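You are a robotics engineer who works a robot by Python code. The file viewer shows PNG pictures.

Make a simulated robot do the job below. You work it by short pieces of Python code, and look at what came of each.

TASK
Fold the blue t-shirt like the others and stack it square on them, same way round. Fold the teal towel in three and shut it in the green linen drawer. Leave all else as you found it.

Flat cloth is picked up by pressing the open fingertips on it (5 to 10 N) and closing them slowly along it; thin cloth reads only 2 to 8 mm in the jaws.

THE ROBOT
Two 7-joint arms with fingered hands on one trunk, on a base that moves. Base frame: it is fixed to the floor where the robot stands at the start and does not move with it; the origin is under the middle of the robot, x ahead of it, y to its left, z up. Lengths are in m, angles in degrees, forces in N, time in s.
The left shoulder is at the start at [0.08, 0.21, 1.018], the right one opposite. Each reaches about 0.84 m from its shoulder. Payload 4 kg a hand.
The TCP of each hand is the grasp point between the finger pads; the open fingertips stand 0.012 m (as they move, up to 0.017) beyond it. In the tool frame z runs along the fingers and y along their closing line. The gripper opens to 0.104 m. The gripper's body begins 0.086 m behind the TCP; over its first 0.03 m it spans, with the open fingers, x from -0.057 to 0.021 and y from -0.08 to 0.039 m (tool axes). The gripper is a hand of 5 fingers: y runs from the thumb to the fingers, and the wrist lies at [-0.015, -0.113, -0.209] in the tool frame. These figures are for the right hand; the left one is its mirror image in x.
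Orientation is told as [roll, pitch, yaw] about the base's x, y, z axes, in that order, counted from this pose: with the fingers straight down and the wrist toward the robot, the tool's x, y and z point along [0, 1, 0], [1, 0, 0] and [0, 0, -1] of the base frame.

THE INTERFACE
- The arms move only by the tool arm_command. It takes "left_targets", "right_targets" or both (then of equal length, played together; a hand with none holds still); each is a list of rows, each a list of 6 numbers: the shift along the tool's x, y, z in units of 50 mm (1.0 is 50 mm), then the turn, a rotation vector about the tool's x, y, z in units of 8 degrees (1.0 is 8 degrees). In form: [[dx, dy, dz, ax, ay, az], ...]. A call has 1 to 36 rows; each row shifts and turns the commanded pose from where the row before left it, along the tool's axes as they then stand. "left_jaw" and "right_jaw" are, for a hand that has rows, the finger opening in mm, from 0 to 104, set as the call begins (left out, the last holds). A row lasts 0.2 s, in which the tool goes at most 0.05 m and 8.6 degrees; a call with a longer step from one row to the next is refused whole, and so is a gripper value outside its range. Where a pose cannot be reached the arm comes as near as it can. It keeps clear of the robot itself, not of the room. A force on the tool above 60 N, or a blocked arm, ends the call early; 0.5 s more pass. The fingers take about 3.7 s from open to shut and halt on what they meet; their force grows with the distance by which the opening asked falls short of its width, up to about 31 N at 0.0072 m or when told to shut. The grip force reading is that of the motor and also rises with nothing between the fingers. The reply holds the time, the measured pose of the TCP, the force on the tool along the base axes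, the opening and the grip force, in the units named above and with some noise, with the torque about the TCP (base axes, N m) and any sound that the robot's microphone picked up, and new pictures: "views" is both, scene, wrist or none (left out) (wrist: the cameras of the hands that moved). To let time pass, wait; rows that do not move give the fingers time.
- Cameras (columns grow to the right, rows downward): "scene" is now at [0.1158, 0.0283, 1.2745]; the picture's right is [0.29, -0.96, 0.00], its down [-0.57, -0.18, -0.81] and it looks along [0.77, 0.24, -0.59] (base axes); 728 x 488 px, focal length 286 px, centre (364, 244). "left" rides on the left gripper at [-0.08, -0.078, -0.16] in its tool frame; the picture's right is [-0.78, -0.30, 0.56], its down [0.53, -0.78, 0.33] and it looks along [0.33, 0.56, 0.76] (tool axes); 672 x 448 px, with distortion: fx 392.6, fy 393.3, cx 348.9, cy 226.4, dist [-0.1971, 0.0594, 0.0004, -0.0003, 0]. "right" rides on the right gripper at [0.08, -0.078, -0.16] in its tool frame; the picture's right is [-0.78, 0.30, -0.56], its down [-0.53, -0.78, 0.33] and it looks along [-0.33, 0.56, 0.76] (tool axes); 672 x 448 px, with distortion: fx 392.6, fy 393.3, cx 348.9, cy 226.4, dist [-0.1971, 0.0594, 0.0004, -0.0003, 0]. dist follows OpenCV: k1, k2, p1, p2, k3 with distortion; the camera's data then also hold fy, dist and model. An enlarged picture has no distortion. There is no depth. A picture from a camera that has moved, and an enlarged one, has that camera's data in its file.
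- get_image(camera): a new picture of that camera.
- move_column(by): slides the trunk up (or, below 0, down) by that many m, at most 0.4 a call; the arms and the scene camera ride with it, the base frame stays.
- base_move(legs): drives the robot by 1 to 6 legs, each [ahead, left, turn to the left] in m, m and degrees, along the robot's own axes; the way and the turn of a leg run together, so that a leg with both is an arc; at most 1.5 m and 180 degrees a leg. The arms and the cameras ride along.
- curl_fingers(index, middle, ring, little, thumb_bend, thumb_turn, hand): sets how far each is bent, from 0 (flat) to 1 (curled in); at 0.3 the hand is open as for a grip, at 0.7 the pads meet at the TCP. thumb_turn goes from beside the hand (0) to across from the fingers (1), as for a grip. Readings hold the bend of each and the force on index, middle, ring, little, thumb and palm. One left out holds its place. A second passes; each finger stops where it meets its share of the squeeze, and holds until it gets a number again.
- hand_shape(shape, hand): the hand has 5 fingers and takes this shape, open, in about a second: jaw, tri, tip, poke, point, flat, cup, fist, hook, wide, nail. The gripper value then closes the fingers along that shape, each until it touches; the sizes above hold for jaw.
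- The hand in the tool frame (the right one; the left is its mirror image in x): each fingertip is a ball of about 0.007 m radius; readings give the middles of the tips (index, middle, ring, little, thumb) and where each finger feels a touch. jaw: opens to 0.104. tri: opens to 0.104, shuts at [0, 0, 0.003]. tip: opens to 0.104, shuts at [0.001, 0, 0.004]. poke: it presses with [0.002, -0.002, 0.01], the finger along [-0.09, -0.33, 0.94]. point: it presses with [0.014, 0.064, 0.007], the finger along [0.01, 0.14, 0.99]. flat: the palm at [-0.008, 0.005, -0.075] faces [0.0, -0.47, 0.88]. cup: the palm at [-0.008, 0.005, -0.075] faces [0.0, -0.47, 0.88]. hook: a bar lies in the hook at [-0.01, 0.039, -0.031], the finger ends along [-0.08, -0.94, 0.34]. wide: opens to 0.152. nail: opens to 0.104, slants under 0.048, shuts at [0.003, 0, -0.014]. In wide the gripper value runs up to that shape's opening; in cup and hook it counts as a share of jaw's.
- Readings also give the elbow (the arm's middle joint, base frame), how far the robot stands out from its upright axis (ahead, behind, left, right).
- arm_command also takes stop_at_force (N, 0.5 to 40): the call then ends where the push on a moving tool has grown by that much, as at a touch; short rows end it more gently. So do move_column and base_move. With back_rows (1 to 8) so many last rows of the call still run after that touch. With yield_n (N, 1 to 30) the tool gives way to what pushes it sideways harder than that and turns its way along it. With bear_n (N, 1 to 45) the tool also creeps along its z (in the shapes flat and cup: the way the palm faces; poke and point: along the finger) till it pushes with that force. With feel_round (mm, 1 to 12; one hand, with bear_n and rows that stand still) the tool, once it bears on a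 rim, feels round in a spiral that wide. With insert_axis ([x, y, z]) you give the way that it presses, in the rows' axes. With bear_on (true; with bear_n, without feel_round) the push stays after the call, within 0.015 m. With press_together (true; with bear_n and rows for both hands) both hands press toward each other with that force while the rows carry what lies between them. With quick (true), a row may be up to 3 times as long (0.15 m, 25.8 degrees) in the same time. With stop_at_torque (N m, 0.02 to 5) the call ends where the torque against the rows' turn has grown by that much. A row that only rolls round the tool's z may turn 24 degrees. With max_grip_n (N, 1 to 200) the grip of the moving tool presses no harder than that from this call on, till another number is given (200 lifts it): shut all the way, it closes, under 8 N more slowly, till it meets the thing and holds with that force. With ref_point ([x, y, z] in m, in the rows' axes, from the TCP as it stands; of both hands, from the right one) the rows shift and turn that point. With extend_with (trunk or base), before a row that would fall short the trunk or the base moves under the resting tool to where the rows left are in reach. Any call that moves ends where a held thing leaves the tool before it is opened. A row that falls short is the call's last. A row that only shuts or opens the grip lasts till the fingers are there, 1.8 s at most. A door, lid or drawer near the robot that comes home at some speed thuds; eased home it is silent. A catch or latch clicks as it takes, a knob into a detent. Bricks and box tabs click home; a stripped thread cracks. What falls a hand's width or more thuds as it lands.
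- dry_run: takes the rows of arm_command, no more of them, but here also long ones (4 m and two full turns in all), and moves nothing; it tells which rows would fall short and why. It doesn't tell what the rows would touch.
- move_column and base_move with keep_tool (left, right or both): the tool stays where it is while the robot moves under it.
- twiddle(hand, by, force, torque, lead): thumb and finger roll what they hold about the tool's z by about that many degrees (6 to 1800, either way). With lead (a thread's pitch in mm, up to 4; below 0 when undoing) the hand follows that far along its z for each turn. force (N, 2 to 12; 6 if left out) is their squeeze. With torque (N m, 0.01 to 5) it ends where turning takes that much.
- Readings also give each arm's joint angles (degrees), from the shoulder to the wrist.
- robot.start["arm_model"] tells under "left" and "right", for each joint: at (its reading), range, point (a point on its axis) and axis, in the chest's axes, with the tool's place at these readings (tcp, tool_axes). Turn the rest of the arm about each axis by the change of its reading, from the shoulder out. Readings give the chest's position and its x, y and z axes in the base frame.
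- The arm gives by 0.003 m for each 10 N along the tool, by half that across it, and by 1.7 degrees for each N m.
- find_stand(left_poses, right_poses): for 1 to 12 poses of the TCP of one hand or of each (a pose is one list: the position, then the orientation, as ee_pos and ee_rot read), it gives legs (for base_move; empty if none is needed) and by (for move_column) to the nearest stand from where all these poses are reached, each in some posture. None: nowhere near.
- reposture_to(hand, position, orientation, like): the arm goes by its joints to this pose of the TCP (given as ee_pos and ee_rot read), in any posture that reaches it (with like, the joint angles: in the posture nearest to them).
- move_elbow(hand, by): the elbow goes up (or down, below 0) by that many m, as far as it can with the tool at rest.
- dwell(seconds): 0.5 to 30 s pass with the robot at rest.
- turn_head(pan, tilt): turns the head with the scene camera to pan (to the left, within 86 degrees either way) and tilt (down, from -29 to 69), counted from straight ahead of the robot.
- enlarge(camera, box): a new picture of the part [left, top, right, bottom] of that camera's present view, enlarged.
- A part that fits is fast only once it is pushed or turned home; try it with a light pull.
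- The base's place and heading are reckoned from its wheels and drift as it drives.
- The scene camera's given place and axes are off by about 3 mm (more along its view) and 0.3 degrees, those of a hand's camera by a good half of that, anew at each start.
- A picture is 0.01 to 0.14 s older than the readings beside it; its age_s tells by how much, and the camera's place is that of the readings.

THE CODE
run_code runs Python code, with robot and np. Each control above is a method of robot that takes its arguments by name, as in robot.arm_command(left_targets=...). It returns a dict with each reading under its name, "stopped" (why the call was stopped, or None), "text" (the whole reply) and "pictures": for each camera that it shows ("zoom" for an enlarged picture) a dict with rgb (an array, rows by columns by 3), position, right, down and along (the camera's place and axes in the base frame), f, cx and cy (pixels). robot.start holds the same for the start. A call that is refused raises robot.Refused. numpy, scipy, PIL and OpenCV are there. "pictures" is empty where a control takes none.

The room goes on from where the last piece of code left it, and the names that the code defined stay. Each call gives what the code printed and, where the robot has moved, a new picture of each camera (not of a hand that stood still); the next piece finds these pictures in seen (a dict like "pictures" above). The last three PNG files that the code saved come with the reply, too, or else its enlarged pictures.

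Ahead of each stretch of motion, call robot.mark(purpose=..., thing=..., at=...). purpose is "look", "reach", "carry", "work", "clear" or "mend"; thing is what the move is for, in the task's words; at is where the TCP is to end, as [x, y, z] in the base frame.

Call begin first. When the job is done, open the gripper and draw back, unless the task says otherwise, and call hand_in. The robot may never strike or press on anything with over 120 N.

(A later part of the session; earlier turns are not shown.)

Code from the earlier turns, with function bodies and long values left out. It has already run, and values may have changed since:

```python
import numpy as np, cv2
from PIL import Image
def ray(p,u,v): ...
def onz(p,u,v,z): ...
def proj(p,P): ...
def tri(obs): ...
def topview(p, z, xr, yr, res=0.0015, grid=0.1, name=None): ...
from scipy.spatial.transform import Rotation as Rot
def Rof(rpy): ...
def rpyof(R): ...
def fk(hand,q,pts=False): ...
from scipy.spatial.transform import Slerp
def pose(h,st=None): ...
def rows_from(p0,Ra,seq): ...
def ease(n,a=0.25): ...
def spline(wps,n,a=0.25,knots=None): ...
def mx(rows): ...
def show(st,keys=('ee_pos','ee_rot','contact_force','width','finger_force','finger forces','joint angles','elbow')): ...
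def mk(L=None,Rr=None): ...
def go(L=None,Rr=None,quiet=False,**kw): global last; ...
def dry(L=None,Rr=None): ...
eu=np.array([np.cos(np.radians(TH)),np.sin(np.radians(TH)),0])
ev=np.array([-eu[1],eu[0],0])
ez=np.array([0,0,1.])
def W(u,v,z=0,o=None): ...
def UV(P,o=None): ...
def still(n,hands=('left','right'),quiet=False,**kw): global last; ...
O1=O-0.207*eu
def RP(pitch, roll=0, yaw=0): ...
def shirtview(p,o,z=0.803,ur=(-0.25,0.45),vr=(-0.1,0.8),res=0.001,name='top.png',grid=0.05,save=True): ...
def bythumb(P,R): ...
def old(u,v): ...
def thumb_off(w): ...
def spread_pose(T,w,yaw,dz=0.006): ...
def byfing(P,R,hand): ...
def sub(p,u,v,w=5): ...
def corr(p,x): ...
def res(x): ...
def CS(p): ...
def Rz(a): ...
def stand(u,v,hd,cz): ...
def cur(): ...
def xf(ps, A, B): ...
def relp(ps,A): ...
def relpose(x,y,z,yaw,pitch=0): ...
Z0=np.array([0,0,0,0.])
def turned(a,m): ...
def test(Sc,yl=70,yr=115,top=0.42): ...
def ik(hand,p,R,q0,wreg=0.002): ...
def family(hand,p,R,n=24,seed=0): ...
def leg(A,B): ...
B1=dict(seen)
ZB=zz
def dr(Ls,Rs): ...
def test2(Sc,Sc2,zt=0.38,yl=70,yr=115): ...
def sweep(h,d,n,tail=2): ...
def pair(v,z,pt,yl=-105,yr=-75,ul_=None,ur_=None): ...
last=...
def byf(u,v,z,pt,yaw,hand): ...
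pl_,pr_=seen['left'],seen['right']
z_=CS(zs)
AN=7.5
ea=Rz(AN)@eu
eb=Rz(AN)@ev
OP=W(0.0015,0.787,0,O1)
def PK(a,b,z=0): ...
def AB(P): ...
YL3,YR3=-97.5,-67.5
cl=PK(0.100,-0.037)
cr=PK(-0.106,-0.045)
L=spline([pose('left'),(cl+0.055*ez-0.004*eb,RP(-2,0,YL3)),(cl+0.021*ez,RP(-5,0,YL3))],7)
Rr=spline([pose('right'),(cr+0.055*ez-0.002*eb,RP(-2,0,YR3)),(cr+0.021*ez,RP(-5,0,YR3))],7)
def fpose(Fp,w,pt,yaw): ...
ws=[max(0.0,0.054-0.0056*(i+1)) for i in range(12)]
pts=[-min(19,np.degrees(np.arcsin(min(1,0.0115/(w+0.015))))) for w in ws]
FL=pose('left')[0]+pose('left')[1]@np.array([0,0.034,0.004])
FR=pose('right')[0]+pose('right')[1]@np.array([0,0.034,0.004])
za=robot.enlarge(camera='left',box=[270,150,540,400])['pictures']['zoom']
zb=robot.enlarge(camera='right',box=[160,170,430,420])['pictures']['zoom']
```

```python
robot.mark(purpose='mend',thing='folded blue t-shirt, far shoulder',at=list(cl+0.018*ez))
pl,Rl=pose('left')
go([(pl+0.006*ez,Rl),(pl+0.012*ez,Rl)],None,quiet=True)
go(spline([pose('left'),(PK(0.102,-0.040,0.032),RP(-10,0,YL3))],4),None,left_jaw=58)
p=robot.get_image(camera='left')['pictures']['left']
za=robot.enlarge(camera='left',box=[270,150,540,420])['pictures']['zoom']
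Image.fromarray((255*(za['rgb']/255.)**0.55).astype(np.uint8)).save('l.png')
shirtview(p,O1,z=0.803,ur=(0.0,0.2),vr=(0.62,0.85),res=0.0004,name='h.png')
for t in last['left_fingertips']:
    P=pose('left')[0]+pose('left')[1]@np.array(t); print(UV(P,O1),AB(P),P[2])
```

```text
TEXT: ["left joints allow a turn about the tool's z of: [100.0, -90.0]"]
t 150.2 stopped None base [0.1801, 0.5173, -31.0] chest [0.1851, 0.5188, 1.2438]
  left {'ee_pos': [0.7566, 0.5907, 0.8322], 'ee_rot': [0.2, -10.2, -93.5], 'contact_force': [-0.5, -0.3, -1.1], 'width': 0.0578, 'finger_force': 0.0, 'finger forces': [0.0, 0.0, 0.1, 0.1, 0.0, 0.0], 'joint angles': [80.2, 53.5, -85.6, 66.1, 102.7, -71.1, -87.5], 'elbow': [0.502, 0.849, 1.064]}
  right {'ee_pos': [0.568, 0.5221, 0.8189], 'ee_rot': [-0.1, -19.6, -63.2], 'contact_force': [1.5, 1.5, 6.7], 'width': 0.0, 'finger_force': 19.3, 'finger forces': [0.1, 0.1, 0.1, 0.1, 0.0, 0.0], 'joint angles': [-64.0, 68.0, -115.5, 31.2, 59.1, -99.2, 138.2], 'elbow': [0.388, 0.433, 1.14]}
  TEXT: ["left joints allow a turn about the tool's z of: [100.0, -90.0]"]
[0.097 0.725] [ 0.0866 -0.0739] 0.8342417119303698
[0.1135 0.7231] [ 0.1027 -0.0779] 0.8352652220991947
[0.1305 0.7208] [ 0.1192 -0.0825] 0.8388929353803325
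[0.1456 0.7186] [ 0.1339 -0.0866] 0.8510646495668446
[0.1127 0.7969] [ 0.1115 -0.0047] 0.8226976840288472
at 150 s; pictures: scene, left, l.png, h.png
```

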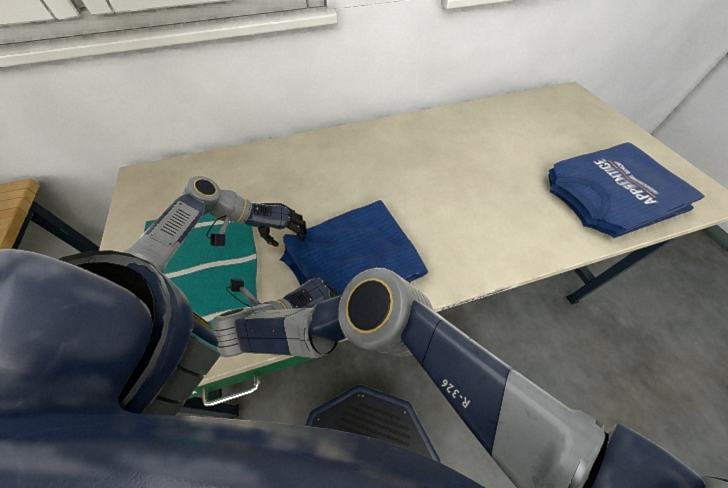

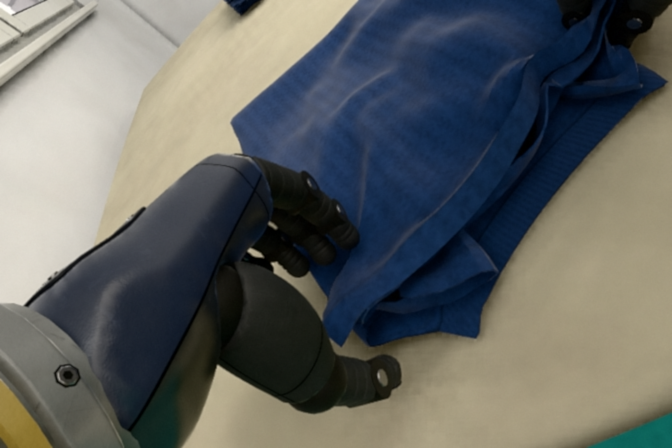

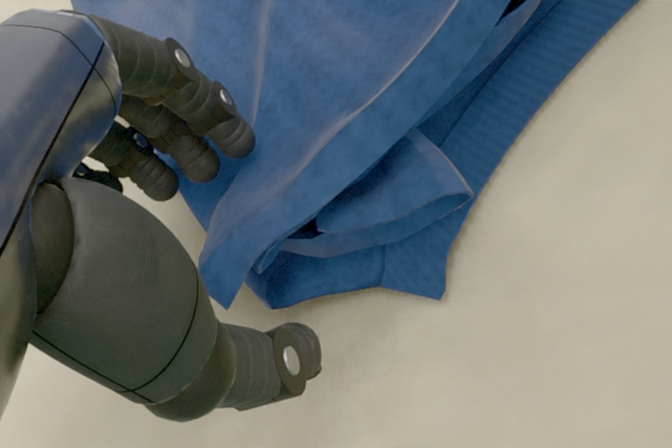

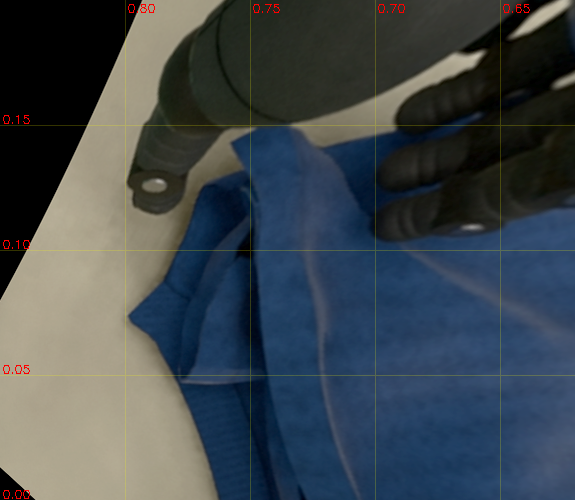

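```python
go(spline([pose('left'),(PK(0.097,-0.042,0.0205),RP(-9,0,YL3))],2),None,quiet=True)
still(4,hands=('left',),bear_n=9,quiet=True)
def tips(h): p,R=pose(h); return [p+R@np.array(t) for t in last[h+'_fingertips']]
def rep(h):
    T=tips(h); print('w',last[h+'_width'],'F',last[h+'_contact_force'],'ff',last[h+'_finger forces'],'thumb',AB(T[4]),round(T[4][2],4),'mid',AB(T[1]),round(T[1][2],4),'idx z',round(T[0][2],4))
rep('left')
F0=pose('left')[0]+pose('left')[1]@np.array([0,0.036,0.004])
for w in (0.047,0.036):
    p,R=pose('left'); Fp=F0.copy(); Fp[2]=(p+R@np.array([0,last['left_width']/2+0.007,0.004]))[2]
    pt=-np.degrees(np.arcsin(0.0115/(w+0.015)))
    go([fpose(Fp,w,pt,YL3)]*3,None,bear_n=9,left_jaw=w*1000,quiet=True); rep('left')
za=robot.enlarge(camera='left',box=[270,150,540,420])['pictures']['zoom']
Image.fromarray((255*(za['rgb']/255.)**0.55).astype(np.uint8)).save('l.png')
```

```text
TEXT: ["left joints allow a turn about the tool's z of: [100.0, -80.0]"]
w 0.0581 F [-1.1, 2.1, 9.2] ff [0.0, 0.1, 0.0, 0.0, 8.0, 0.1] thumb [ 0.1071 -0.0063] 0.809 mid [ 0.0984 -0.0799] 0.8195 idx z 0.8185
  TEXT: ["left joints allow a turn about the tool's z of: [100.0, -80.0]"]
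w 0.0426 F [-0.6, -0.4, 5.6] ff [0.0, 0.0, 0.0, 0.1, 4.5, 0.1] thumb [ 0.1004 -0.0263] 0.8098 mid [ 0.0989 -0.0802] 0.8183 idx z 0.8184
  TEXT: ["left joints allow a turn about the tool's z of: [100.0, -80.0]"]
w 0.027 F [-0.6, 0.3, 3.5] ff [0.0, 0.0, 0.0, 0.0, 0.0, 0.1] thumb [ 0.093  -0.0461] 0.8162 mid [ 0.0989 -0.075 ] 0.8179 idx z 0.8179
at 156 s; pictures: scene, left, l.png
```

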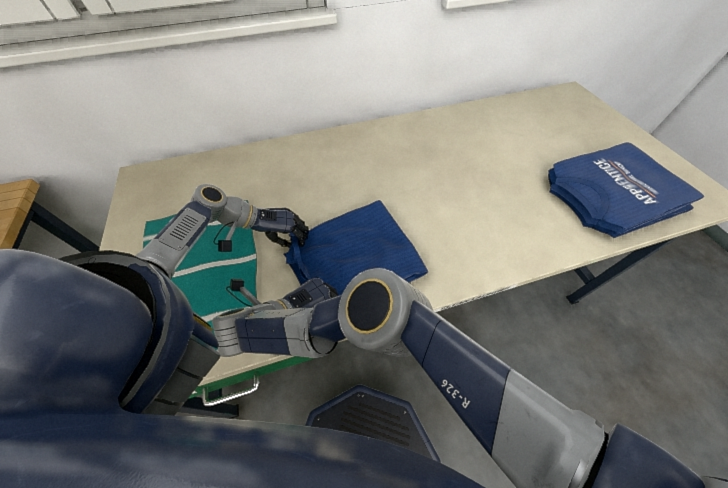

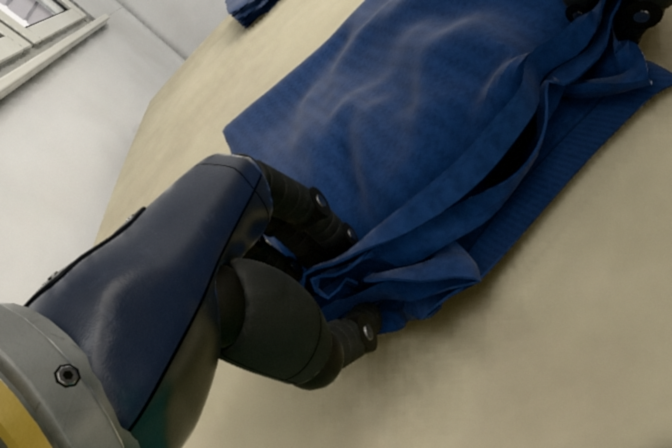

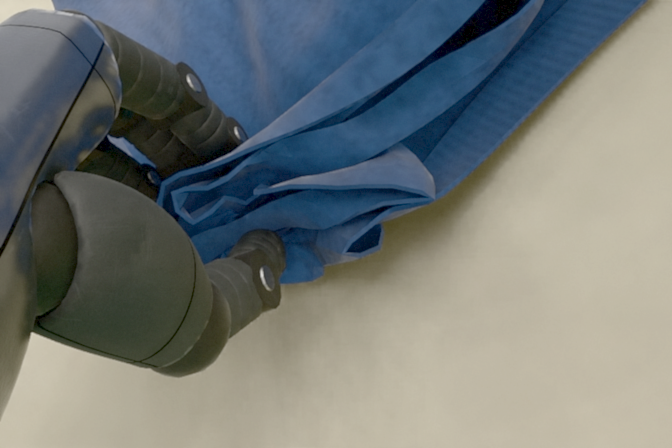

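```python
print(last['left_fingertips'],last['left_bend'],last['left_ee_pos'],last['left_ee_rot'])
ps=robot.get_image(camera='scene')['pictures']['scene'];c=proj(CS(ps),pose('left')[0])[0]
zc=robot.enlarge(camera='scene',box=[int(c[0]-45),int(c[1]-30),int(c[0]+45),int(c[1]+35)])['pictures']['zoom']
Image.fromarray((255*(zc['rgb']/255.)**0.6).astype(np.uint8)).save('z.png')
zb=robot.enlarge(camera='right',box=[0,0,240,200])['pictures']['zoom']
Image.fromarray((255*(zb['rgb']/255.)**0.55).astype(np.uint8)).save('r.png')
za=robot.enlarge(camera='left',box=[560,0,672,130])['pictures']['zoom']
Image.fromarray((255*(za['rgb']/255.)**0.55).astype(np.uint8)).save('l.png')
```

```text
[[-0.005, 0.0169, 0.0023], [0.0111, 0.0198, 0.0029], [0.028, 0.0183, -0.0009], [0.0428, 0.0201, -0.0114], [-0.0023, -0.0062, -0.0013]] [0.64, 0.61, 0.62, 0.62, 0.62, 1.0] [0.751, 0.5769, 0.8163] [-0.3, -13.0, -93.8]
at 156 s; pictures: z.png, r.png, l.png
```

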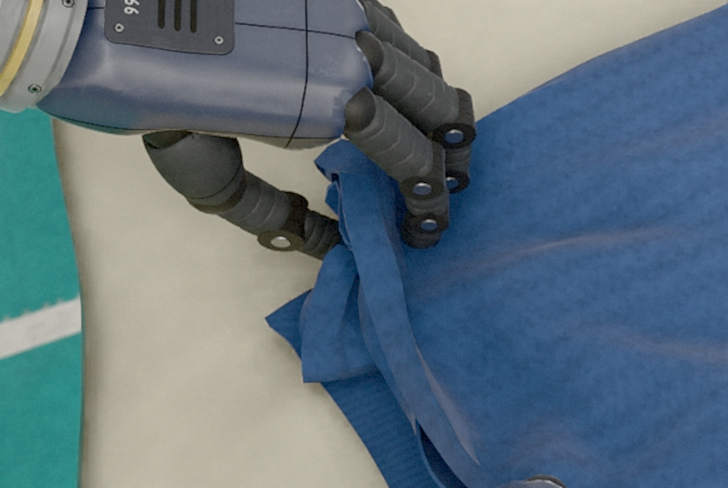

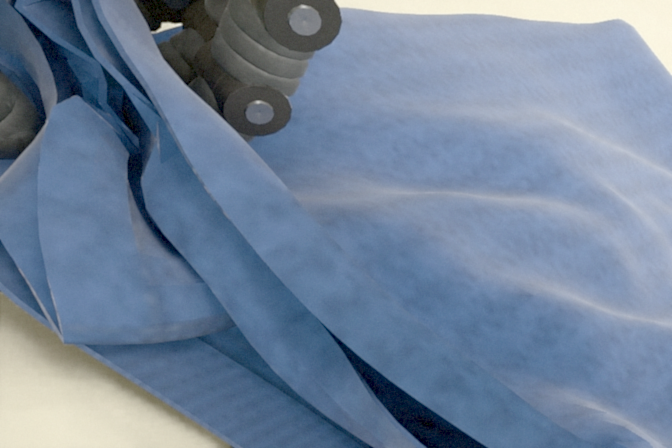

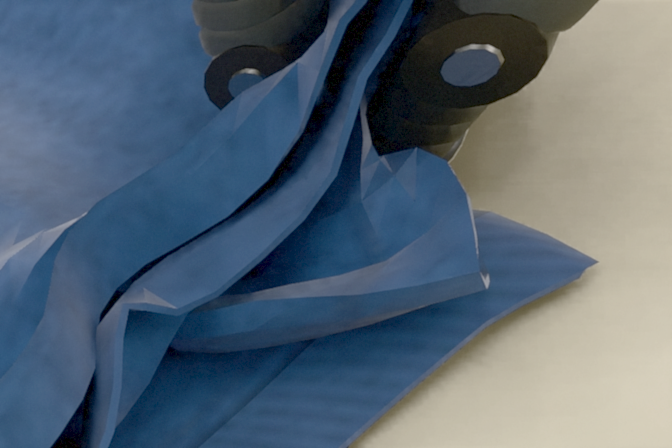

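```python
p,R=pose('left'); Fp=p+R@np.array([0,0.0195,0.003])
R2=RP(-19,0,YL3)
go([(Fp-R2@np.array([0,0.0195,0.003]),R2)]*4,None,bear_n=8,quiet=True); rep('left')
go(sweep('left',0.006,4,3),None,bear_n=8,left_jaw=0,max_grip_n=20,quiet=True); rep('left'); print(last['left_fingertips'])
robot.mark(purpose='carry',thing='folded blue t-shirt',at=list(W(0.0,-0.14,0.09,O1)))
pl,Rl=pose('left');pr,Rr_=pose('right')
go(spline([(pl,Rl),(pl+0.06*ez-0.012*eb,RP(-14,0,YL3))],5),spline([(pr,Rr_),(pr+0.063*ez-0.012*eb,RP(-14,0,YR3))],5))
zc=robot.enlarge(camera='scene',box=[235,180,445,330])['pictures']['zoom']
Image.fromarray((255*(zc['rgb']/255.)**0.6).astype(np.uint8)).save('z.png')
```

```text
TEXT: ["left joints allow a turn about the tool's z of: [90.0, -90.0]"]
w 0.0239 F [-1.5, 1.1, 8.4] ff [0.0, 0.0, 0.0, 0.0, 0.0, 0.0] thumb [ 0.0967 -0.0377] 0.8109 mid [ 0.0999 -0.0728] 0.8188 idx z 0.8182
  TEXT: ["left joints allow a turn about the tool's z of: [90.0, -90.0]"]
w 0.0114 F [0.3, 1.9, 8.7] ff [0.0, 0.0, 0.1, 0.0, 0.0, 0.1] thumb [ 0.0936 -0.0519] 0.8141 mid [ 0.0989 -0.0737] 0.8169 idx z 0.8174
[[-0.006, 0.0136, 0.0031], [0.0103, 0.0133, 0.0035], [0.0284, 0.0084, 0.0001], [0.0424, 0.01, -0.0124], [-0.0003, -0.0063, -0.0004]]
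t 160.7 stopped None base [0.1801, 0.5173, -31.0] chest [0.1858, 0.5182, 1.244]
  left {'ee_pos': [0.754, 0.5592, 0.8716], 'ee_rot': [0.2, -13.7, -93.2], 'contact_force': [-0.5, 0.8, -1.5], 'width': 0.0065, 'finger_force': 19.9, 'finger forces': [0.1, 0.0, 0.1, 0.1, 0.0, 0.1], 'joint angles': [79.8, 54.4, -83.9, 72.0, 104.5, -70.7, -81.7], 'elbow': [0.505, 0.85, 1.068]}
  right {'ee_pos': [0.5692, 0.5086, 0.8787], 'ee_rot': [-0.1, -13.9, -63.3], 'contact_force': [1.1, -2.3, -0.8], 'width': 0.0, 'finger_force': 20.0, 'finger forces': [0.0, 0.0, 0.0, 0.0, 0.0, 0.0], 'joint angles': [-51.1, 76.9, -111.7, 52.0, 59.7, -104.4, 140.5], 'elbow': [0.424, 0.379, 1.1841]}
  TEXT: ["left joints allow a turn about the tool's z of: [110.0, -100.0]", "right joints allow a turn about the tool's z of: [50.0, -120.0]"]
at 161 s; pictures: scene, right, left, z.png
```

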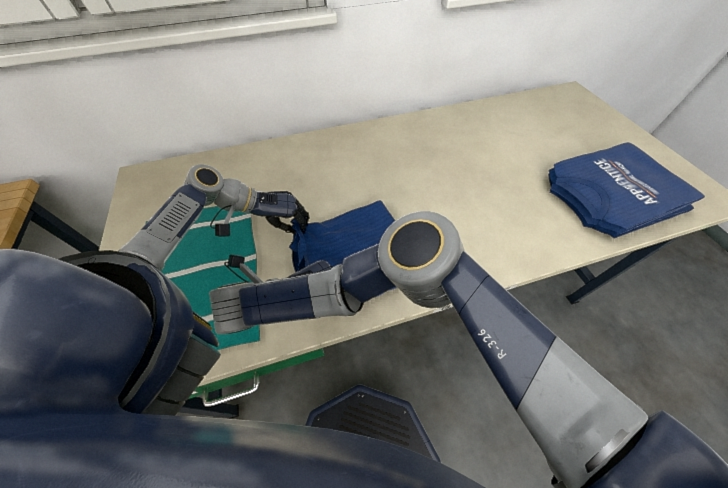

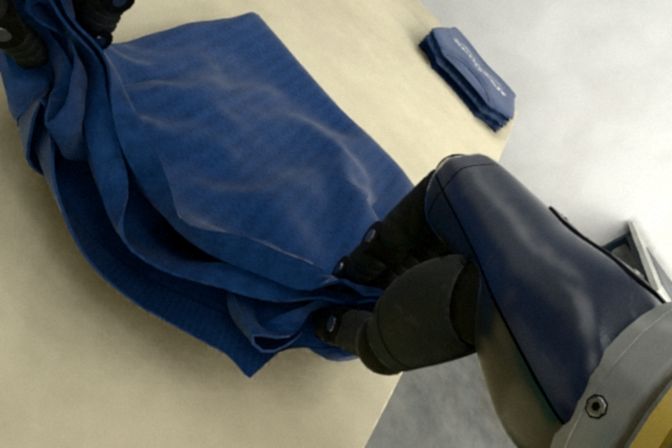

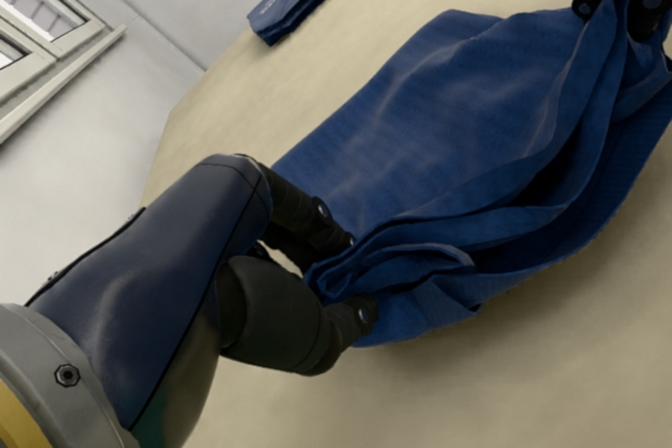

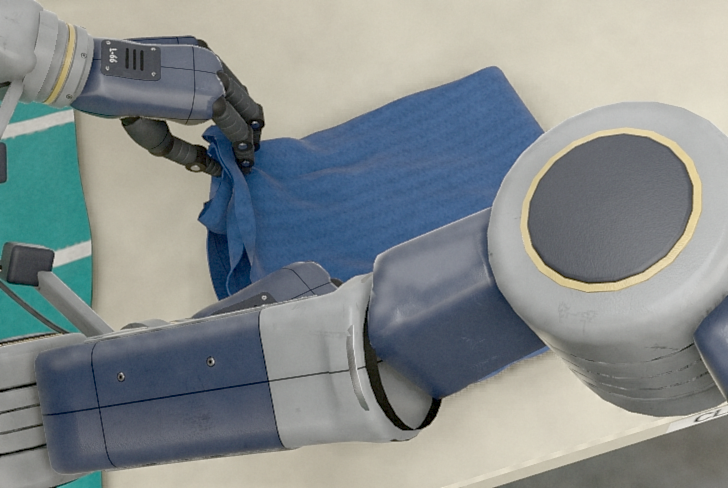

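```python
pl_,pr_=seen['left'],seen['right']; z_=CS(zc)
print('far tip',tri([(pl_,479,312),(z_,198,219)]),tri([(pl_,479,312),(pr_,28,165)]))
print(np.linalg.norm(pose('left')[0]-pose('right')[0]),AB(pose('left')[0]),AB(pose('right')[0]))
print(last['left_fingertips'],last['right_fingertips'])
za=robot.enlarge(camera='left',box=[290,200,530,380])['pictures']['zoom'];zb=robot.enlarge(camera='right',box=[190,230,430,400])['pictures']['zoom']
Image.fromarray((255*(za['rgb']/255.)**0.5).astype(np.uint8)).save('l.png');Image.fromarray((255*(zb['rgb']/255.)**0.5).astype(np.uint8)).save('r.png')
zb=robot.enlarge(camera='left',box=[520,0,672,200])['pictures']['zoom']
Image.fromarray((255*(zb['rgb']/255.)**0.5).astype(np.uint8)).save('z.png')
```

```text
far tip (array([0.711 , 0.5883, 0.8568]), [0.0044, 0.0044]) (array([0.7109, 0.5809, 0.8385]), [0.0005, 0.0005])
0.19173369552585165 [ 0.0929 -0.0707] [-0.0983 -0.0831]
[[-0.0055, 0.0133, 0.0038], [0.0119, 0.0112, 0.0038], [0.0278, 0.0068, 0.0009], [0.0433, 0.0073, -0.0115], [-0.0009, -0.0052, 0.0006]] [[0.0045, 0.0023, 0.0042], [-0.0128, 0.0025, 0.0048], [-0.0272, 0.0003, 0.0003], [-0.0435, 0.0014, -0.0123], [-0.0006, -0.0137, 0.004]]
at 161 s; pictures: l.png, r.png, z.png
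```

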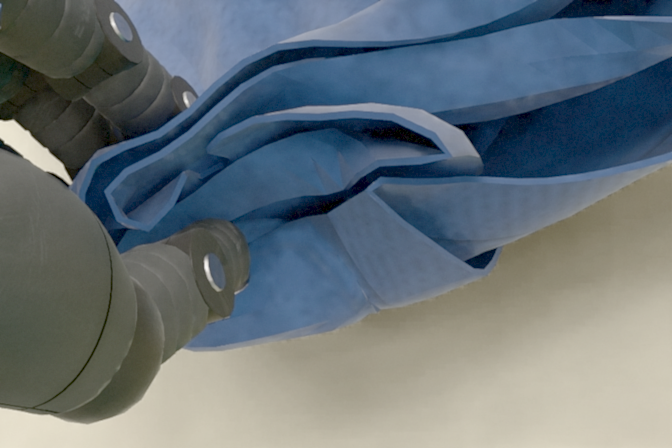

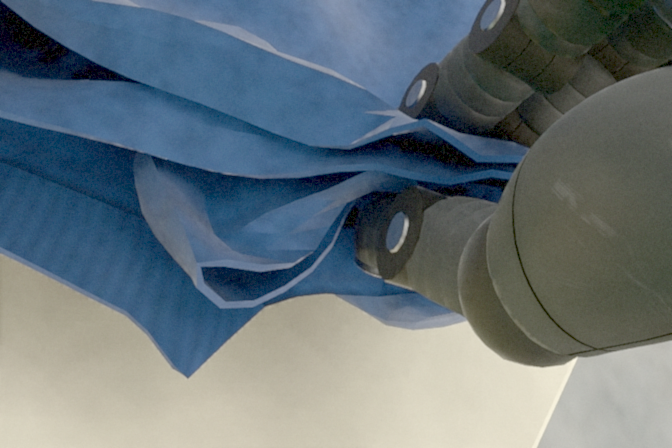

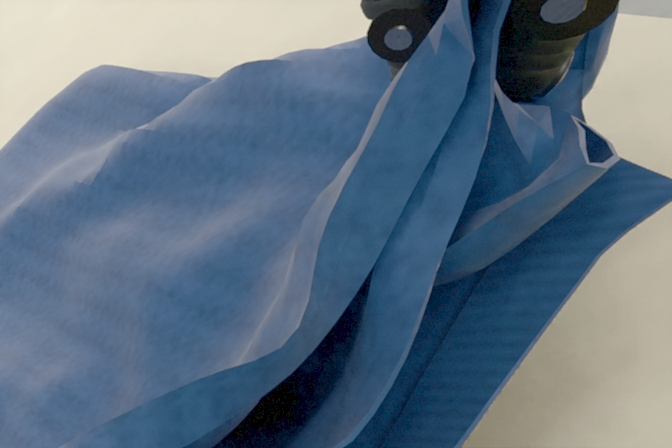

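```python
print('if still on table, near tip would show at',proj(pr_,PK(-0.079,-0.004,0.004)),proj(pl_,PK(-0.079,-0.004,0.004)))
for z in (0.804,0.83,0.845,0.86): 
    P=onz(pr_,251,376,z); print(z,AB(P),proj(pl_,P),proj(z_,P))
    P=onz(pr_,336,360,z); print('   corner',AB(P),proj(pl_,P))
    print('   collar mid',AB(onz(pr_,130,305,z)),AB(onz(pl_,590,245,z)))
```

```text
if still on table, near tip would show at [[161.0808 433.4973]] [[750.2301 194.4286]]
0.804 [-0.1002 -0.0596] [[670.0265 125.5368]] [[304.6837 406.8871]]
   corner [-0.1436 -0.1089] [[644.1645  58.2493]]
   collar mid [-0.0235 -0.0432] [-0.0129 -0.0434]
0.83 [-0.0941 -0.0464] [[682.5422 107.9332]] [[280.3177 393.6824]]
   corner [-0.1322 -0.0896] [[654.7928  43.6086]]
   collar mid [-0.0268 -0.032 ] [-0.0056 -0.0302]
0.845 [-0.0906 -0.0388] [[691.7267  95.3297]] [[265.5489 385.6787]]
   corner [-0.1256 -0.0784] [[662.6164  33.0479]]
   collar mid [-0.0288 -0.0256] [-0.0014 -0.0227]
0.86 [-0.0871 -0.0311] [[703.12    80.1787]] [[250.2229 377.373 ]]
   corner [-0.119  -0.0673] [[672.3181  20.2547]]
   collar mid [-0.0307 -0.0191] [ 0.0029 -0.0151]
at 161 s; pictures: none, as the robot has not moved
```

```python
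def pk2(b,z,pt,sp=0.103): return (PK(-0.003+sp,b+0.004,z),RP(pt,0,YL3)),(PK(-0.003-sp,b-0.004,z),RP(pt,0,YR3))
ps_=[pk2(-0.125,0.165,-12,0.101),pk2(-0.235,0.255,-8,0.104)]
L=spline([pose('left')]+[p[0] for p in ps_],12);Rr=spline([pose('right')]+[p[1] for p in ps_],12)
if dr(L,Rr):
    go(L,Rr,quiet=True)
    last=robot.move_column(by=0.14); show(last)
    zc=robot.enlarge(camera='scene',box=[200,130,520,400])['pictures']['zoom']
    Image.fromarray((255*(zc['rgb']/255.)**0.6).astype(np.uint8)).save('z.png')
```

```text
['every row is in reach']
  TEXT: ["left joints allow a turn about the tool's z of: [70.0, -210.0]", "right joints allow a turn about the tool's z of: [70.0, -10.0]"]
t 167.1 stopped None base [0.1801, 0.5173, -31.0] chest [0.1871, 0.5167, 1.3833]
  left {'ee_pos': [0.794, 0.404, 1.1946], 'ee_rot': [-0.3, -8.0, -93.7], 'contact_force': [-0.4, 1.1, -0.7], 'width': 0.0038, 'finger_force': 20.6, 'finger forces': [0.0, 0.0, 0.0, 0.0, 0.0, 0.0], 'joint angles': [51.1, 79.9, -74.2, 70.1, 107.9, -70.0, -49.1], 'elbow': [0.63, 0.774, 1.325]}
  right {'ee_pos': [0.5916, 0.3536, 1.1928], 'ee_rot': [0.1, -7.8, -63.8], 'contact_force': [1.1, -1.3, -2.0], 'width': 0.0, 'finger_force': 19.8, 'finger forces': [0.0, 0.0, 0.0, 0.1, 0.0, 0.1], 'joint angles': [-17.6, 110.2, -112.4, 86.5, 78.7, -100.0, 131.8], 'elbow': [0.408, 0.212, 1.494]}
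at 167 s; pictures: scene, right, left, z.png
```

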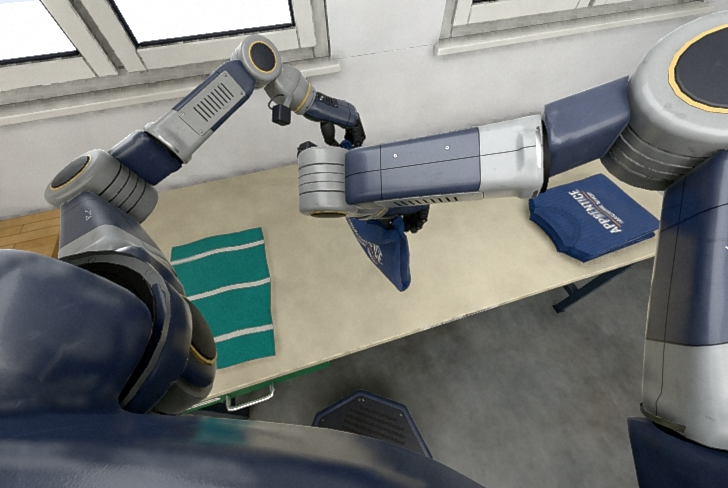

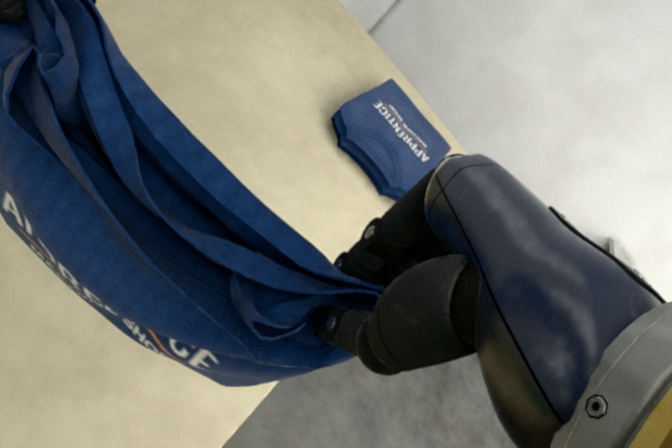

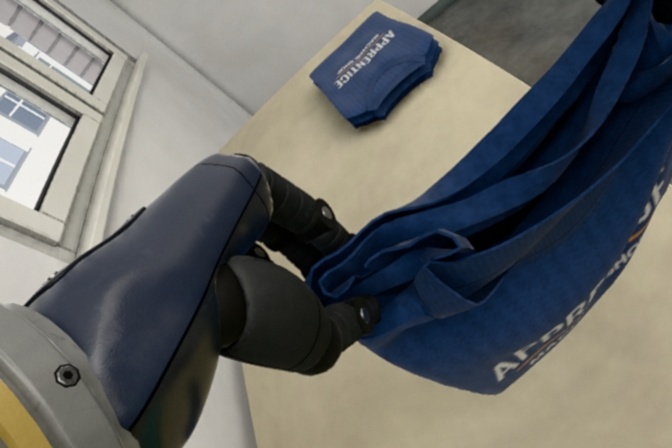

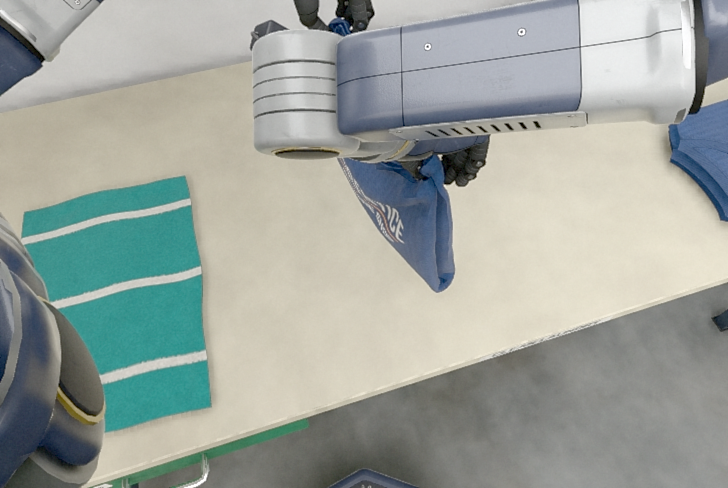

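```python
pl_,pr_=seen['left'],seen['right']; z_=CS(zc)
X,e=tri([(z_,438,291),(pr_,228,386)]); print('near bottom',AB(X),X[2],e)
print(AB(pose('left')[0]),AB(pose('right')[0]))
for z in (0.87,0.89,0.91): print(z,AB(onz(z_,440,291,z)),AB(onz(pl_,497,393,z)),AB(onz(pr_,228,386,z)))
C=cur()
SK=np.array([0.009,2.0]) # stack centre u, turn
def lay(v,z,pt,rl=0,uc=0.009,ang=1.5,sp=0.104):
    d=Rz(ang)@eu; c=W(uc,v,z,O1); M=Rot.from_rotvec(ev*np.radians(rl)).as_matrix()
    return (c-sp*d,RP(pt,0,75+ang)),(c+sp*d,M@RP(pt,0,105+ang))
def trial(Sc,Sc2=None,rl=0,ret=False):
    Sc2=Sc if Sc2 is None else Sc2
    l0=xf(pose('left'),C,Z0);r0=xf(pose('right'),C,Z0);m0=(l0[0]+r0[0])/2
    l1,r1=[xf(p,Sc,Z0) for p in lay(-0.425,0.385,0)]; m1=(l1[0]+r1[0])/2
    tot=(180+1.5-7.5)-(Sc[2]-C[2])
    L2=[];R2=[]
    for t in np.linspace(0,1,6)[1:-1]:
        m=m0+(m1-m0)*t;M=Rz(tot*t)
        L2.append(xf((m+M@(l0[0]-m0),M@l0[1]),Z0,C));R2.append(xf((m+M@(r0[0]-m0),M@r0[1]),Z0,C))
    L2.append(xf(l1,Z0,C));R2.append(xf(r1,Z0,C))
    for S,v,z,pt,k in [(Sc,-0.36,0.30,4,0.2),(Sc2,-0.27,0.23,10,0.5),(Sc2,-0.15,0.10,22,1),(Sc2,-0.12,0.095,5,1)]:
        a,b=lay(v,z,pt,rl*k); L2.append(xf(a,S,C));R2.append(xf(b,S,C))
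    return dr(L2,R2)
for s,rl in [((-0.47,-0.36,25,1.383),0),((-0.47,-0.36,25,1.383),-15),((-0.46,-0.32,25,1.383),0),((-0.45,-0.30,20,1.383),0),((-0.45,-0.34,30,1.383),0),((-0.44,-0.28,15,1.383),0)]:
    print(s,rl); trial(stand(*s),rl=rl)
```

```text
near bottom [-0.1453 -0.2587] 0.9297 [0.0012, 0.0012]
[ 0.1009 -0.2308] [-0.1075 -0.2395]
0.87 [-0.1254 -0.2813] [ 0.1299 -0.2413] [-0.1582 -0.2768]
0.89 [-0.1324 -0.275 ] [ 0.1266 -0.2359] [-0.1538 -0.2703]
0.91 [-0.1394 -0.2687] [ 0.1233 -0.2305] [-0.1495 -0.2638]
(-0.47, -0.36, 25, 1.383) 0
['right hand would fall short: row 8, 9 (row 8: joint 4 at its end (1 is at the shoulder); short by 0.017 m and 1.0 degrees; the last pose is in reach with the trunk moved by -0.05 m; with extend_with the robot looks for a place from which the rows are in reach)']
(-0.47, -0.36, 25, 1.383) -15
['every row is in reach']
(-0.46, -0.32, 25, 1.383) 0
['left hand would fall short: row 5, 6 (row 5: the arm would meet the other arm; short by 0.029 m and 6.0 degrees; another posture of the arm reaches the last pose; with extend_with the robot looks for a place from which the rows are in reach)', 'right hand would fall short: row 5 (row 5: the arm would meet the other arm; short by 0.014 m and 6.0 degrees; another posture of the arm reaches the last pose; with extend_with the robot looks for a place from which the rows are in reach)']
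(-0.45, -0.3, 20, 1.383) 0
["left hand would fall short: row 5 (row 5: the arm would meet the robot's body; short by 0.022 m and 5.0 degrees; another posture of the arm reaches the last pose; with extend_with the robot looks for a place from which the rows are in reach)", 'right hand would fall short: row 5 (row 5: the arm would meet the other arm; short by 0.006 m and 3.0 degrees; another posture of the arm reaches the last pose; with extend_with the robot looks for a place from which the rows are in reach)']
(-0.45, -0.34, 30, 1.383) 0
['left hand would fall short: row 5 (row 5: the arm would meet the other arm; short by 0.101 m and 19.0 degrees; another posture of the arm reaches the last pose; with extend_with the robot looks for a place from which the rows are in reach)', 'right hand would fall short: row 5 (row 5: the arm would meet the other arm; short by 0.037 m and 14.0 degrees; another posture of the arm reaches the last pose; with extend_with the robot looks for a place from which the rows are in reach)']
(-0.44, -0.28, 15, 1.383) 0
["left hand would fall short: row 5 (row 5: the arm would meet the robot's body; short by 0.052 m and 11.0 degrees; another posture of the arm reaches the last pose; with extend_with the robot looks for a place from which the rows are in reach)", 'right hand would fall short: row 6 (row 6: the arm would meet the other arm; short by 0.095 m and 4.0 degrees; another posture of the arm reaches the last pose; with extend_with the robot looks for a place from which the rows are in reach)']
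at 168 s; pictures: scene
```

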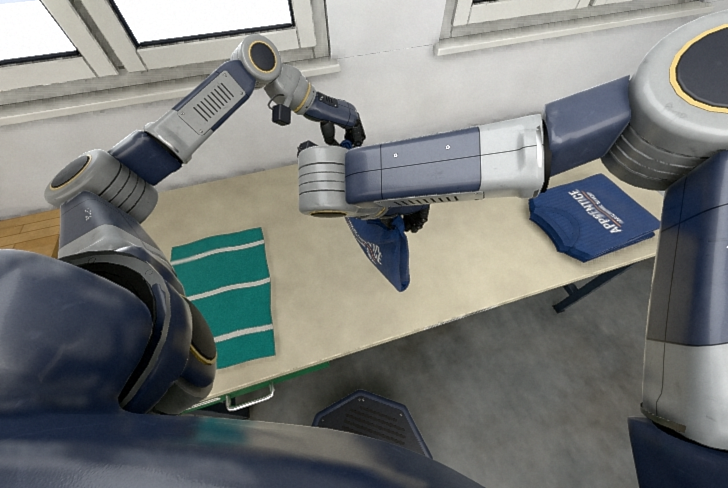

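```python
for s,rl in [((-0.47,-0.375,25,1.383),-15),((-0.48,-0.36,25,1.383),-15),((-0.47,-0.39,25,1.383),-20),((-0.47,-0.375,22,1.383),-20)]:
    print(s,rl); trial(stand(*s),rl=rl)
Sc=stand(-0.47,-0.375,25,1.383)
robot.mark(purpose='carry',thing='folded blue t-shirt',at=list(W(-0.095,-0.15,0.09,O1)))
lg=leg(cur(),Sc); print(lg)
last=robot.base_move(legs=[lg]); show(last); print(UV(cur()[:3]*[1,1,0],O1))
last=robot.turn_head(pan=-12,tilt=58)
```

```text
(-0.47, -0.375, 25, 1.383) -15
['every row is in reach']
(-0.48, -0.36, 25, 1.383) -15
['every row is in reach']
(-0.47, -0.39, 25, 1.383) -20
['every row is in reach']
(-0.47, -0.375, 22, 1.383) -20
['every row is in reach']
[0.10439545796599095, -1.150779154832778, 60.1]
t 175.5 stopped None base [0.2536, -0.588, 28.0] chest [0.2564, -0.5849, 1.3836]
  left {'ee_pos': [0.6633, -0.121, 1.1953], 'ee_rot': [-0.3, -8.0, -34.5], 'contact_force': [-0.8, -0.2, -1.2], 'width': 0.003, 'finger_force': 20.6, 'finger forces': [0.0, 0.1, 0.0, 0.0, 0.0, 0.0], 'joint angles': [51.1, 79.9, -74.2, 70.2, 107.9, -70.0, -49.1], 'elbow': [0.262, -0.072, 1.326]}
  right {'ee_pos': [0.6035, -0.3206, 1.1941], 'ee_rot': [0.2, -7.8, -4.5], 'contact_force': [1.1, -0.3, -0.3], 'width': 0.0, 'finger_force': 20.3, 'finger forces': [0.1, 0.0, 0.0, 0.0, 0.1, 0.1], 'joint angles': [-15.9, 106.0, -107.0, 86.6, 73.7, -104.5, 130.6], 'elbow': [0.642, -0.551, 1.472]}
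[-0.4783 -0.3795]
at 177 s; pictures: scene, right, left
```

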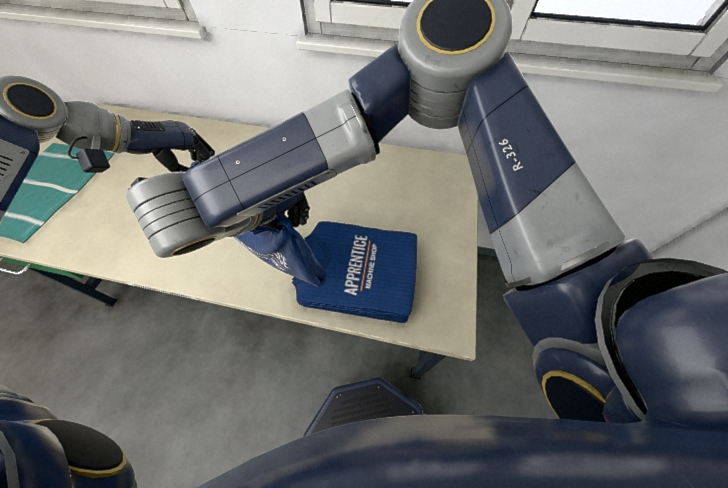

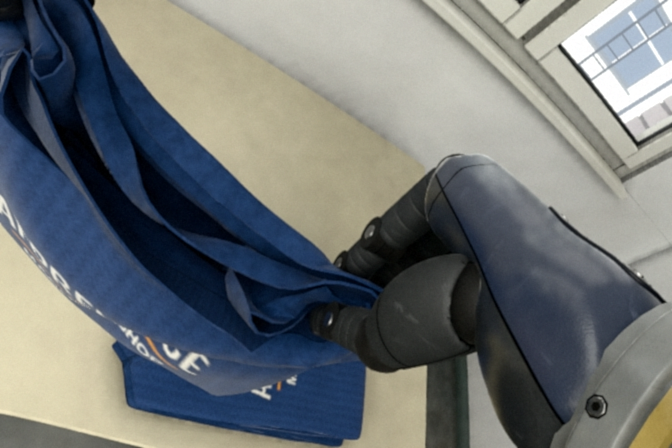

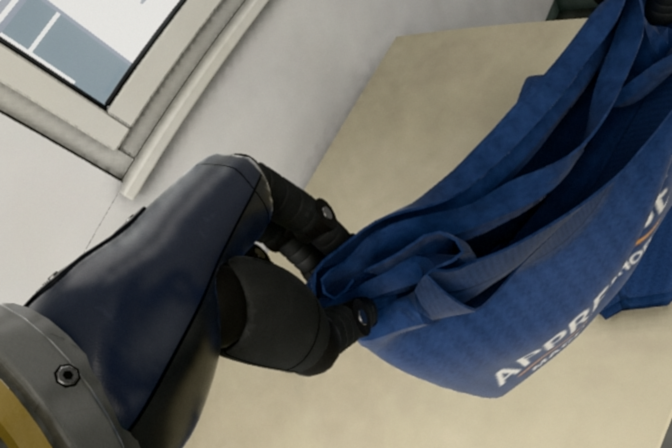

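```python
zc=robot.enlarge(camera='scene',box=[250,195,490,365])['pictures']['zoom']; ZS=CS(zc)
Image.fromarray((255*(zc['rgb']/255.)**0.7).astype(np.uint8)).save('z.png')
a=shirtview(ZS,O1,z=0.848,ur=(-0.22,0.22),vr=(-0.66,-0.02),res=0.0008,save=False)
b=shirtview(CS(ZB),O1,z=0.848,ur=(-0.22,0.22),vr=(-0.5,-0.02),res=0.0008,save=False)
Image.fromarray(np.hstack([a,b])).save('st.png')
ps=CS(seen['scene'])
print('table corner now',UV(onz(ps,*sub(seen['scene'],475,359,3),0.8),O1),' before',UV(onz(CS(B1['scene']),*sub(B1['scene'],651,242,3),0.8),O1))
print('table edge now',[UV(onz(ps,u,v,0.8),O1) for u,v in [(200,297),(400,343)]])
```

```text
table corner now [-0.1841 -0.606 ]  before [-0.1864 -0.6095]
table edge now [array([-0.176,  0.202]), array([-0.1861, -0.4043])]
at 177 s; pictures: z.png, st.png
```

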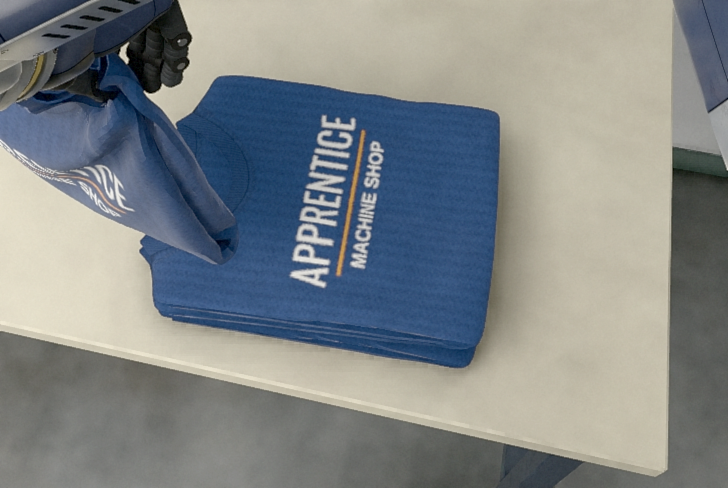

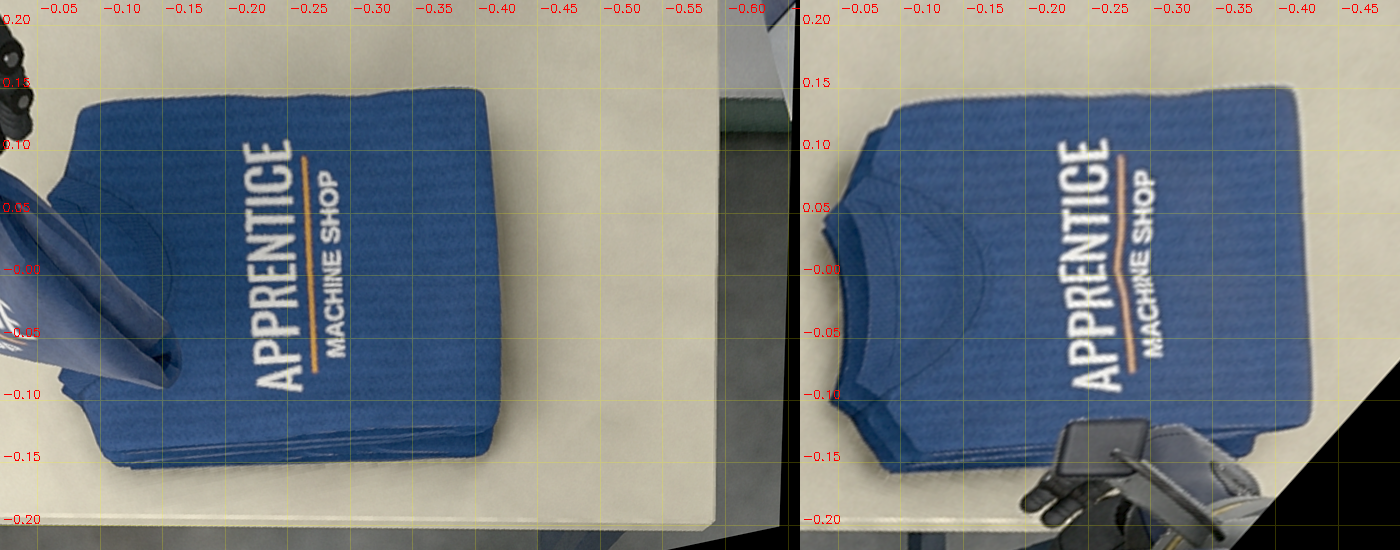

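```python
def lay(v,z,pt,rl=0,du=0.0,ang=2.7,sp=0.104):
    d=Rz(ang)@eu; uc=0.002-np.tan(np.radians(ang))*(v+0.24)-0.004+du
    c=W(uc,v,z,O1); M=Rot.from_rotvec(ev*np.radians(rl)).as_matrix()
    return (c-sp*d,RP(pt,0,75+ang-2)),(c+sp*d,M@RP(pt,0,105+ang-2))
l0=pose('left');r0=pose('right');m0=(l0[0]+r0[0])/2
l1,r1=lay(-0.418,0.365,0); m1=(l1[0]+r1[0])/2
a0=np.degrees(np.arctan2(*(l0[0]-r0[0])[[1,0]]));a1=np.degrees(np.arctan2(*(l1[0]-r1[0])[[1,0]]));tot=(a1-a0)%360;print(tot)
sl=Slerp([0,1],Rot.from_matrix([l0[1],l1[1]]));sr=Slerp([0,1],Rot.from_matrix([r0[1],r1[1]]))
L=[];Rr=[]
for t in ease(24):
    t=min(t,1.0); m=m0+(m1-m0)*t; m[2]=m0[2]+(m1[2]-m0[2])*t**2; h=Rz(tot*t)@(l0[0]-m0); h[2]*=(1-t)
    L.append((m+h,sl(t).as_matrix()));Rr.append((m-h,sr(t).as_matrix()))
print(mx(rows_from(*l0,L)),mx(rows_from(*r0,Rr)))
rest=[lay(-0.385,0.31,3,-2),lay(-0.30,0.235,9,-7),lay(-0.22,0.165,15,-12),lay(-0.152,0.095,22,-16)]
if dr(L+[p[0] for p in rest],Rr+[p[1] for p in rest]):
    go(L,Rr)
    zc=robot.enlarge(camera='scene',box=[270,130,570,370])['pictures']['zoom']
    Image.fromarray((255*(zc['rgb']/255.)**0.7).astype(np.uint8)).save('z.png')
```

```text
113.47817380026001
(np.float64(0.030310218371935885), np.float64(6.058270039526788)) (np.float64(0.02465260011834974), np.float64(6.056322356702878))
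['every row is in reach']
t 182.9 stopped None base [0.2536, -0.588, 28.0] chest [0.258, -0.5888, 1.3842]
  left {'ee_pos': [0.6368, -0.6044, 1.164], 'ee_rot': [-0.1, 0.1, 79.6], 'contact_force': [-0.3, -0.8, -2.1], 'width': 0.0011, 'finger_force': 20.1, 'finger forces': [0.0, 0.0, 0.0, 0.0, 0.1, 0.1], 'joint angles': [-45.1, 100.8, -113.2, 56.9, 92.8, -108.8, 147.9], 'elbow': [0.511, -0.434, 1.448]}
  right {'ee_pos': [0.8431, -0.5796, 1.1648], 'ee_rot': [-0.1, -0.2, 109.7], 'contact_force': [2.6, -1.9, -1.7], 'width': 0.0, 'finger_force': 20.0, 'finger forces': [0.0, 0.1, 0.0, 0.0, 0.1, 0.0], 'joint angles': [55.8, 85.2, -84.8, 69.2, 118.4, -79.7, -71.0], 'elbow': [0.678, -0.893, 1.357]}
  TEXT: ["left joints allow a turn about the tool's z of: [0.0, -30.0]", "right joints allow a turn about the tool's z of: [60.0, -20.0]"]
at 183 s; pictures: scene, right, left, z.png
```

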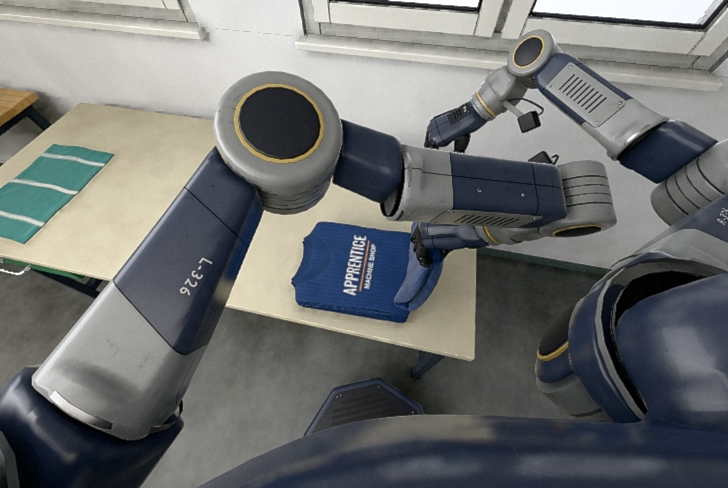

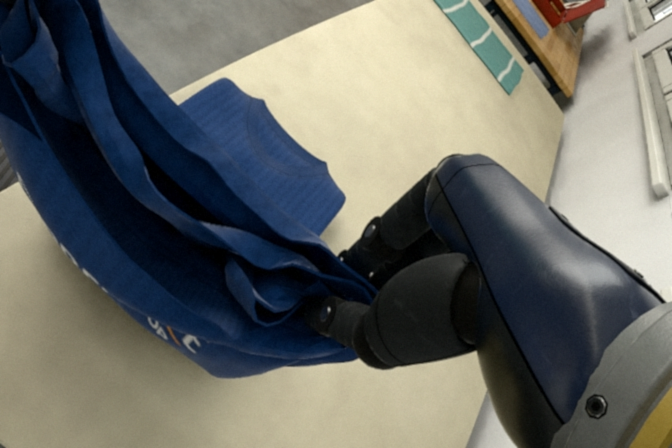

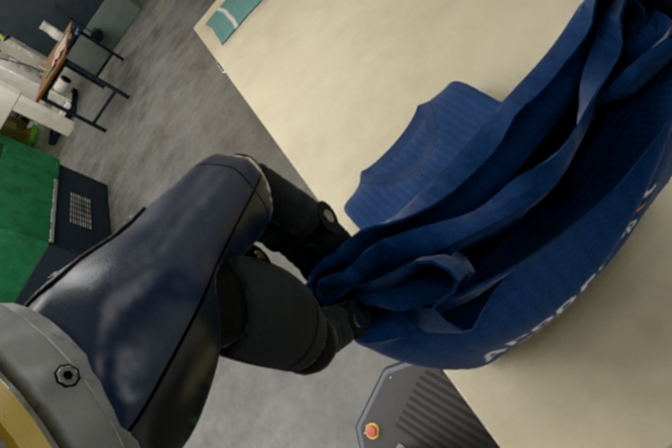

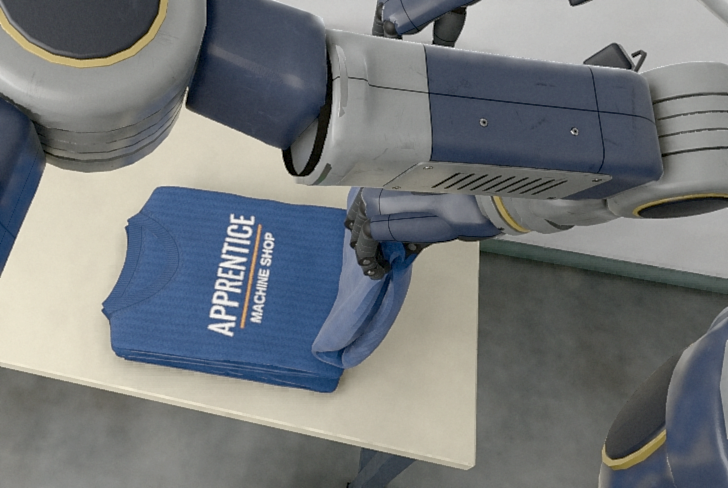

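```python
z_=CS(zc); pl_,pr_=seen['left'],seen['right']
print(UV(pose('left')[0],O1),UV(pose('right')[0],O1))
for z in (0.87,0.89,0.91):
    print(z,'scene',[UV(onz(z_,u,v,z),O1) for u,v in [(313,348),(348,369),(345,240)]],'L',UV(onz(pl_,470,369,z),O1),'R',UV(onz(pr_,222,378,z),O1))
zd=robot.enlarge(camera='scene',box=[375,215,465,325])['pictures']['zoom']
Image.fromarray((255*(zd['rgb']/255.)**0.7).astype(np.uint8)).save('z.png')
shirtview(z_,O1,z=0.848,ur=(-0.22,0.22),vr=(-0.56,-0.02),res=0.0008,name='st.png');
```

```text
[-0.0972 -0.4232] [ 0.1103 -0.4132]
0.87 scene [array([-0.0959, -0.3736]), array([-0.1151, -0.4226]), array([ 0.0797, -0.3949])] L [-0.1379 -0.4198] R [ 0.1545 -0.4202]
0.89 scene [array([-0.1036, -0.3731]), array([-0.1223, -0.4208]), array([ 0.0672, -0.3938])] L [-0.1336 -0.4241] R [ 0.1501 -0.4242]
0.91 scene [array([-0.1113, -0.3726]), array([-0.1295, -0.419 ]), array([ 0.0548, -0.3927])] L [-0.1292 -0.4284] R [ 0.1456 -0.4282]
at 183 s; pictures: z.png, st.png
```

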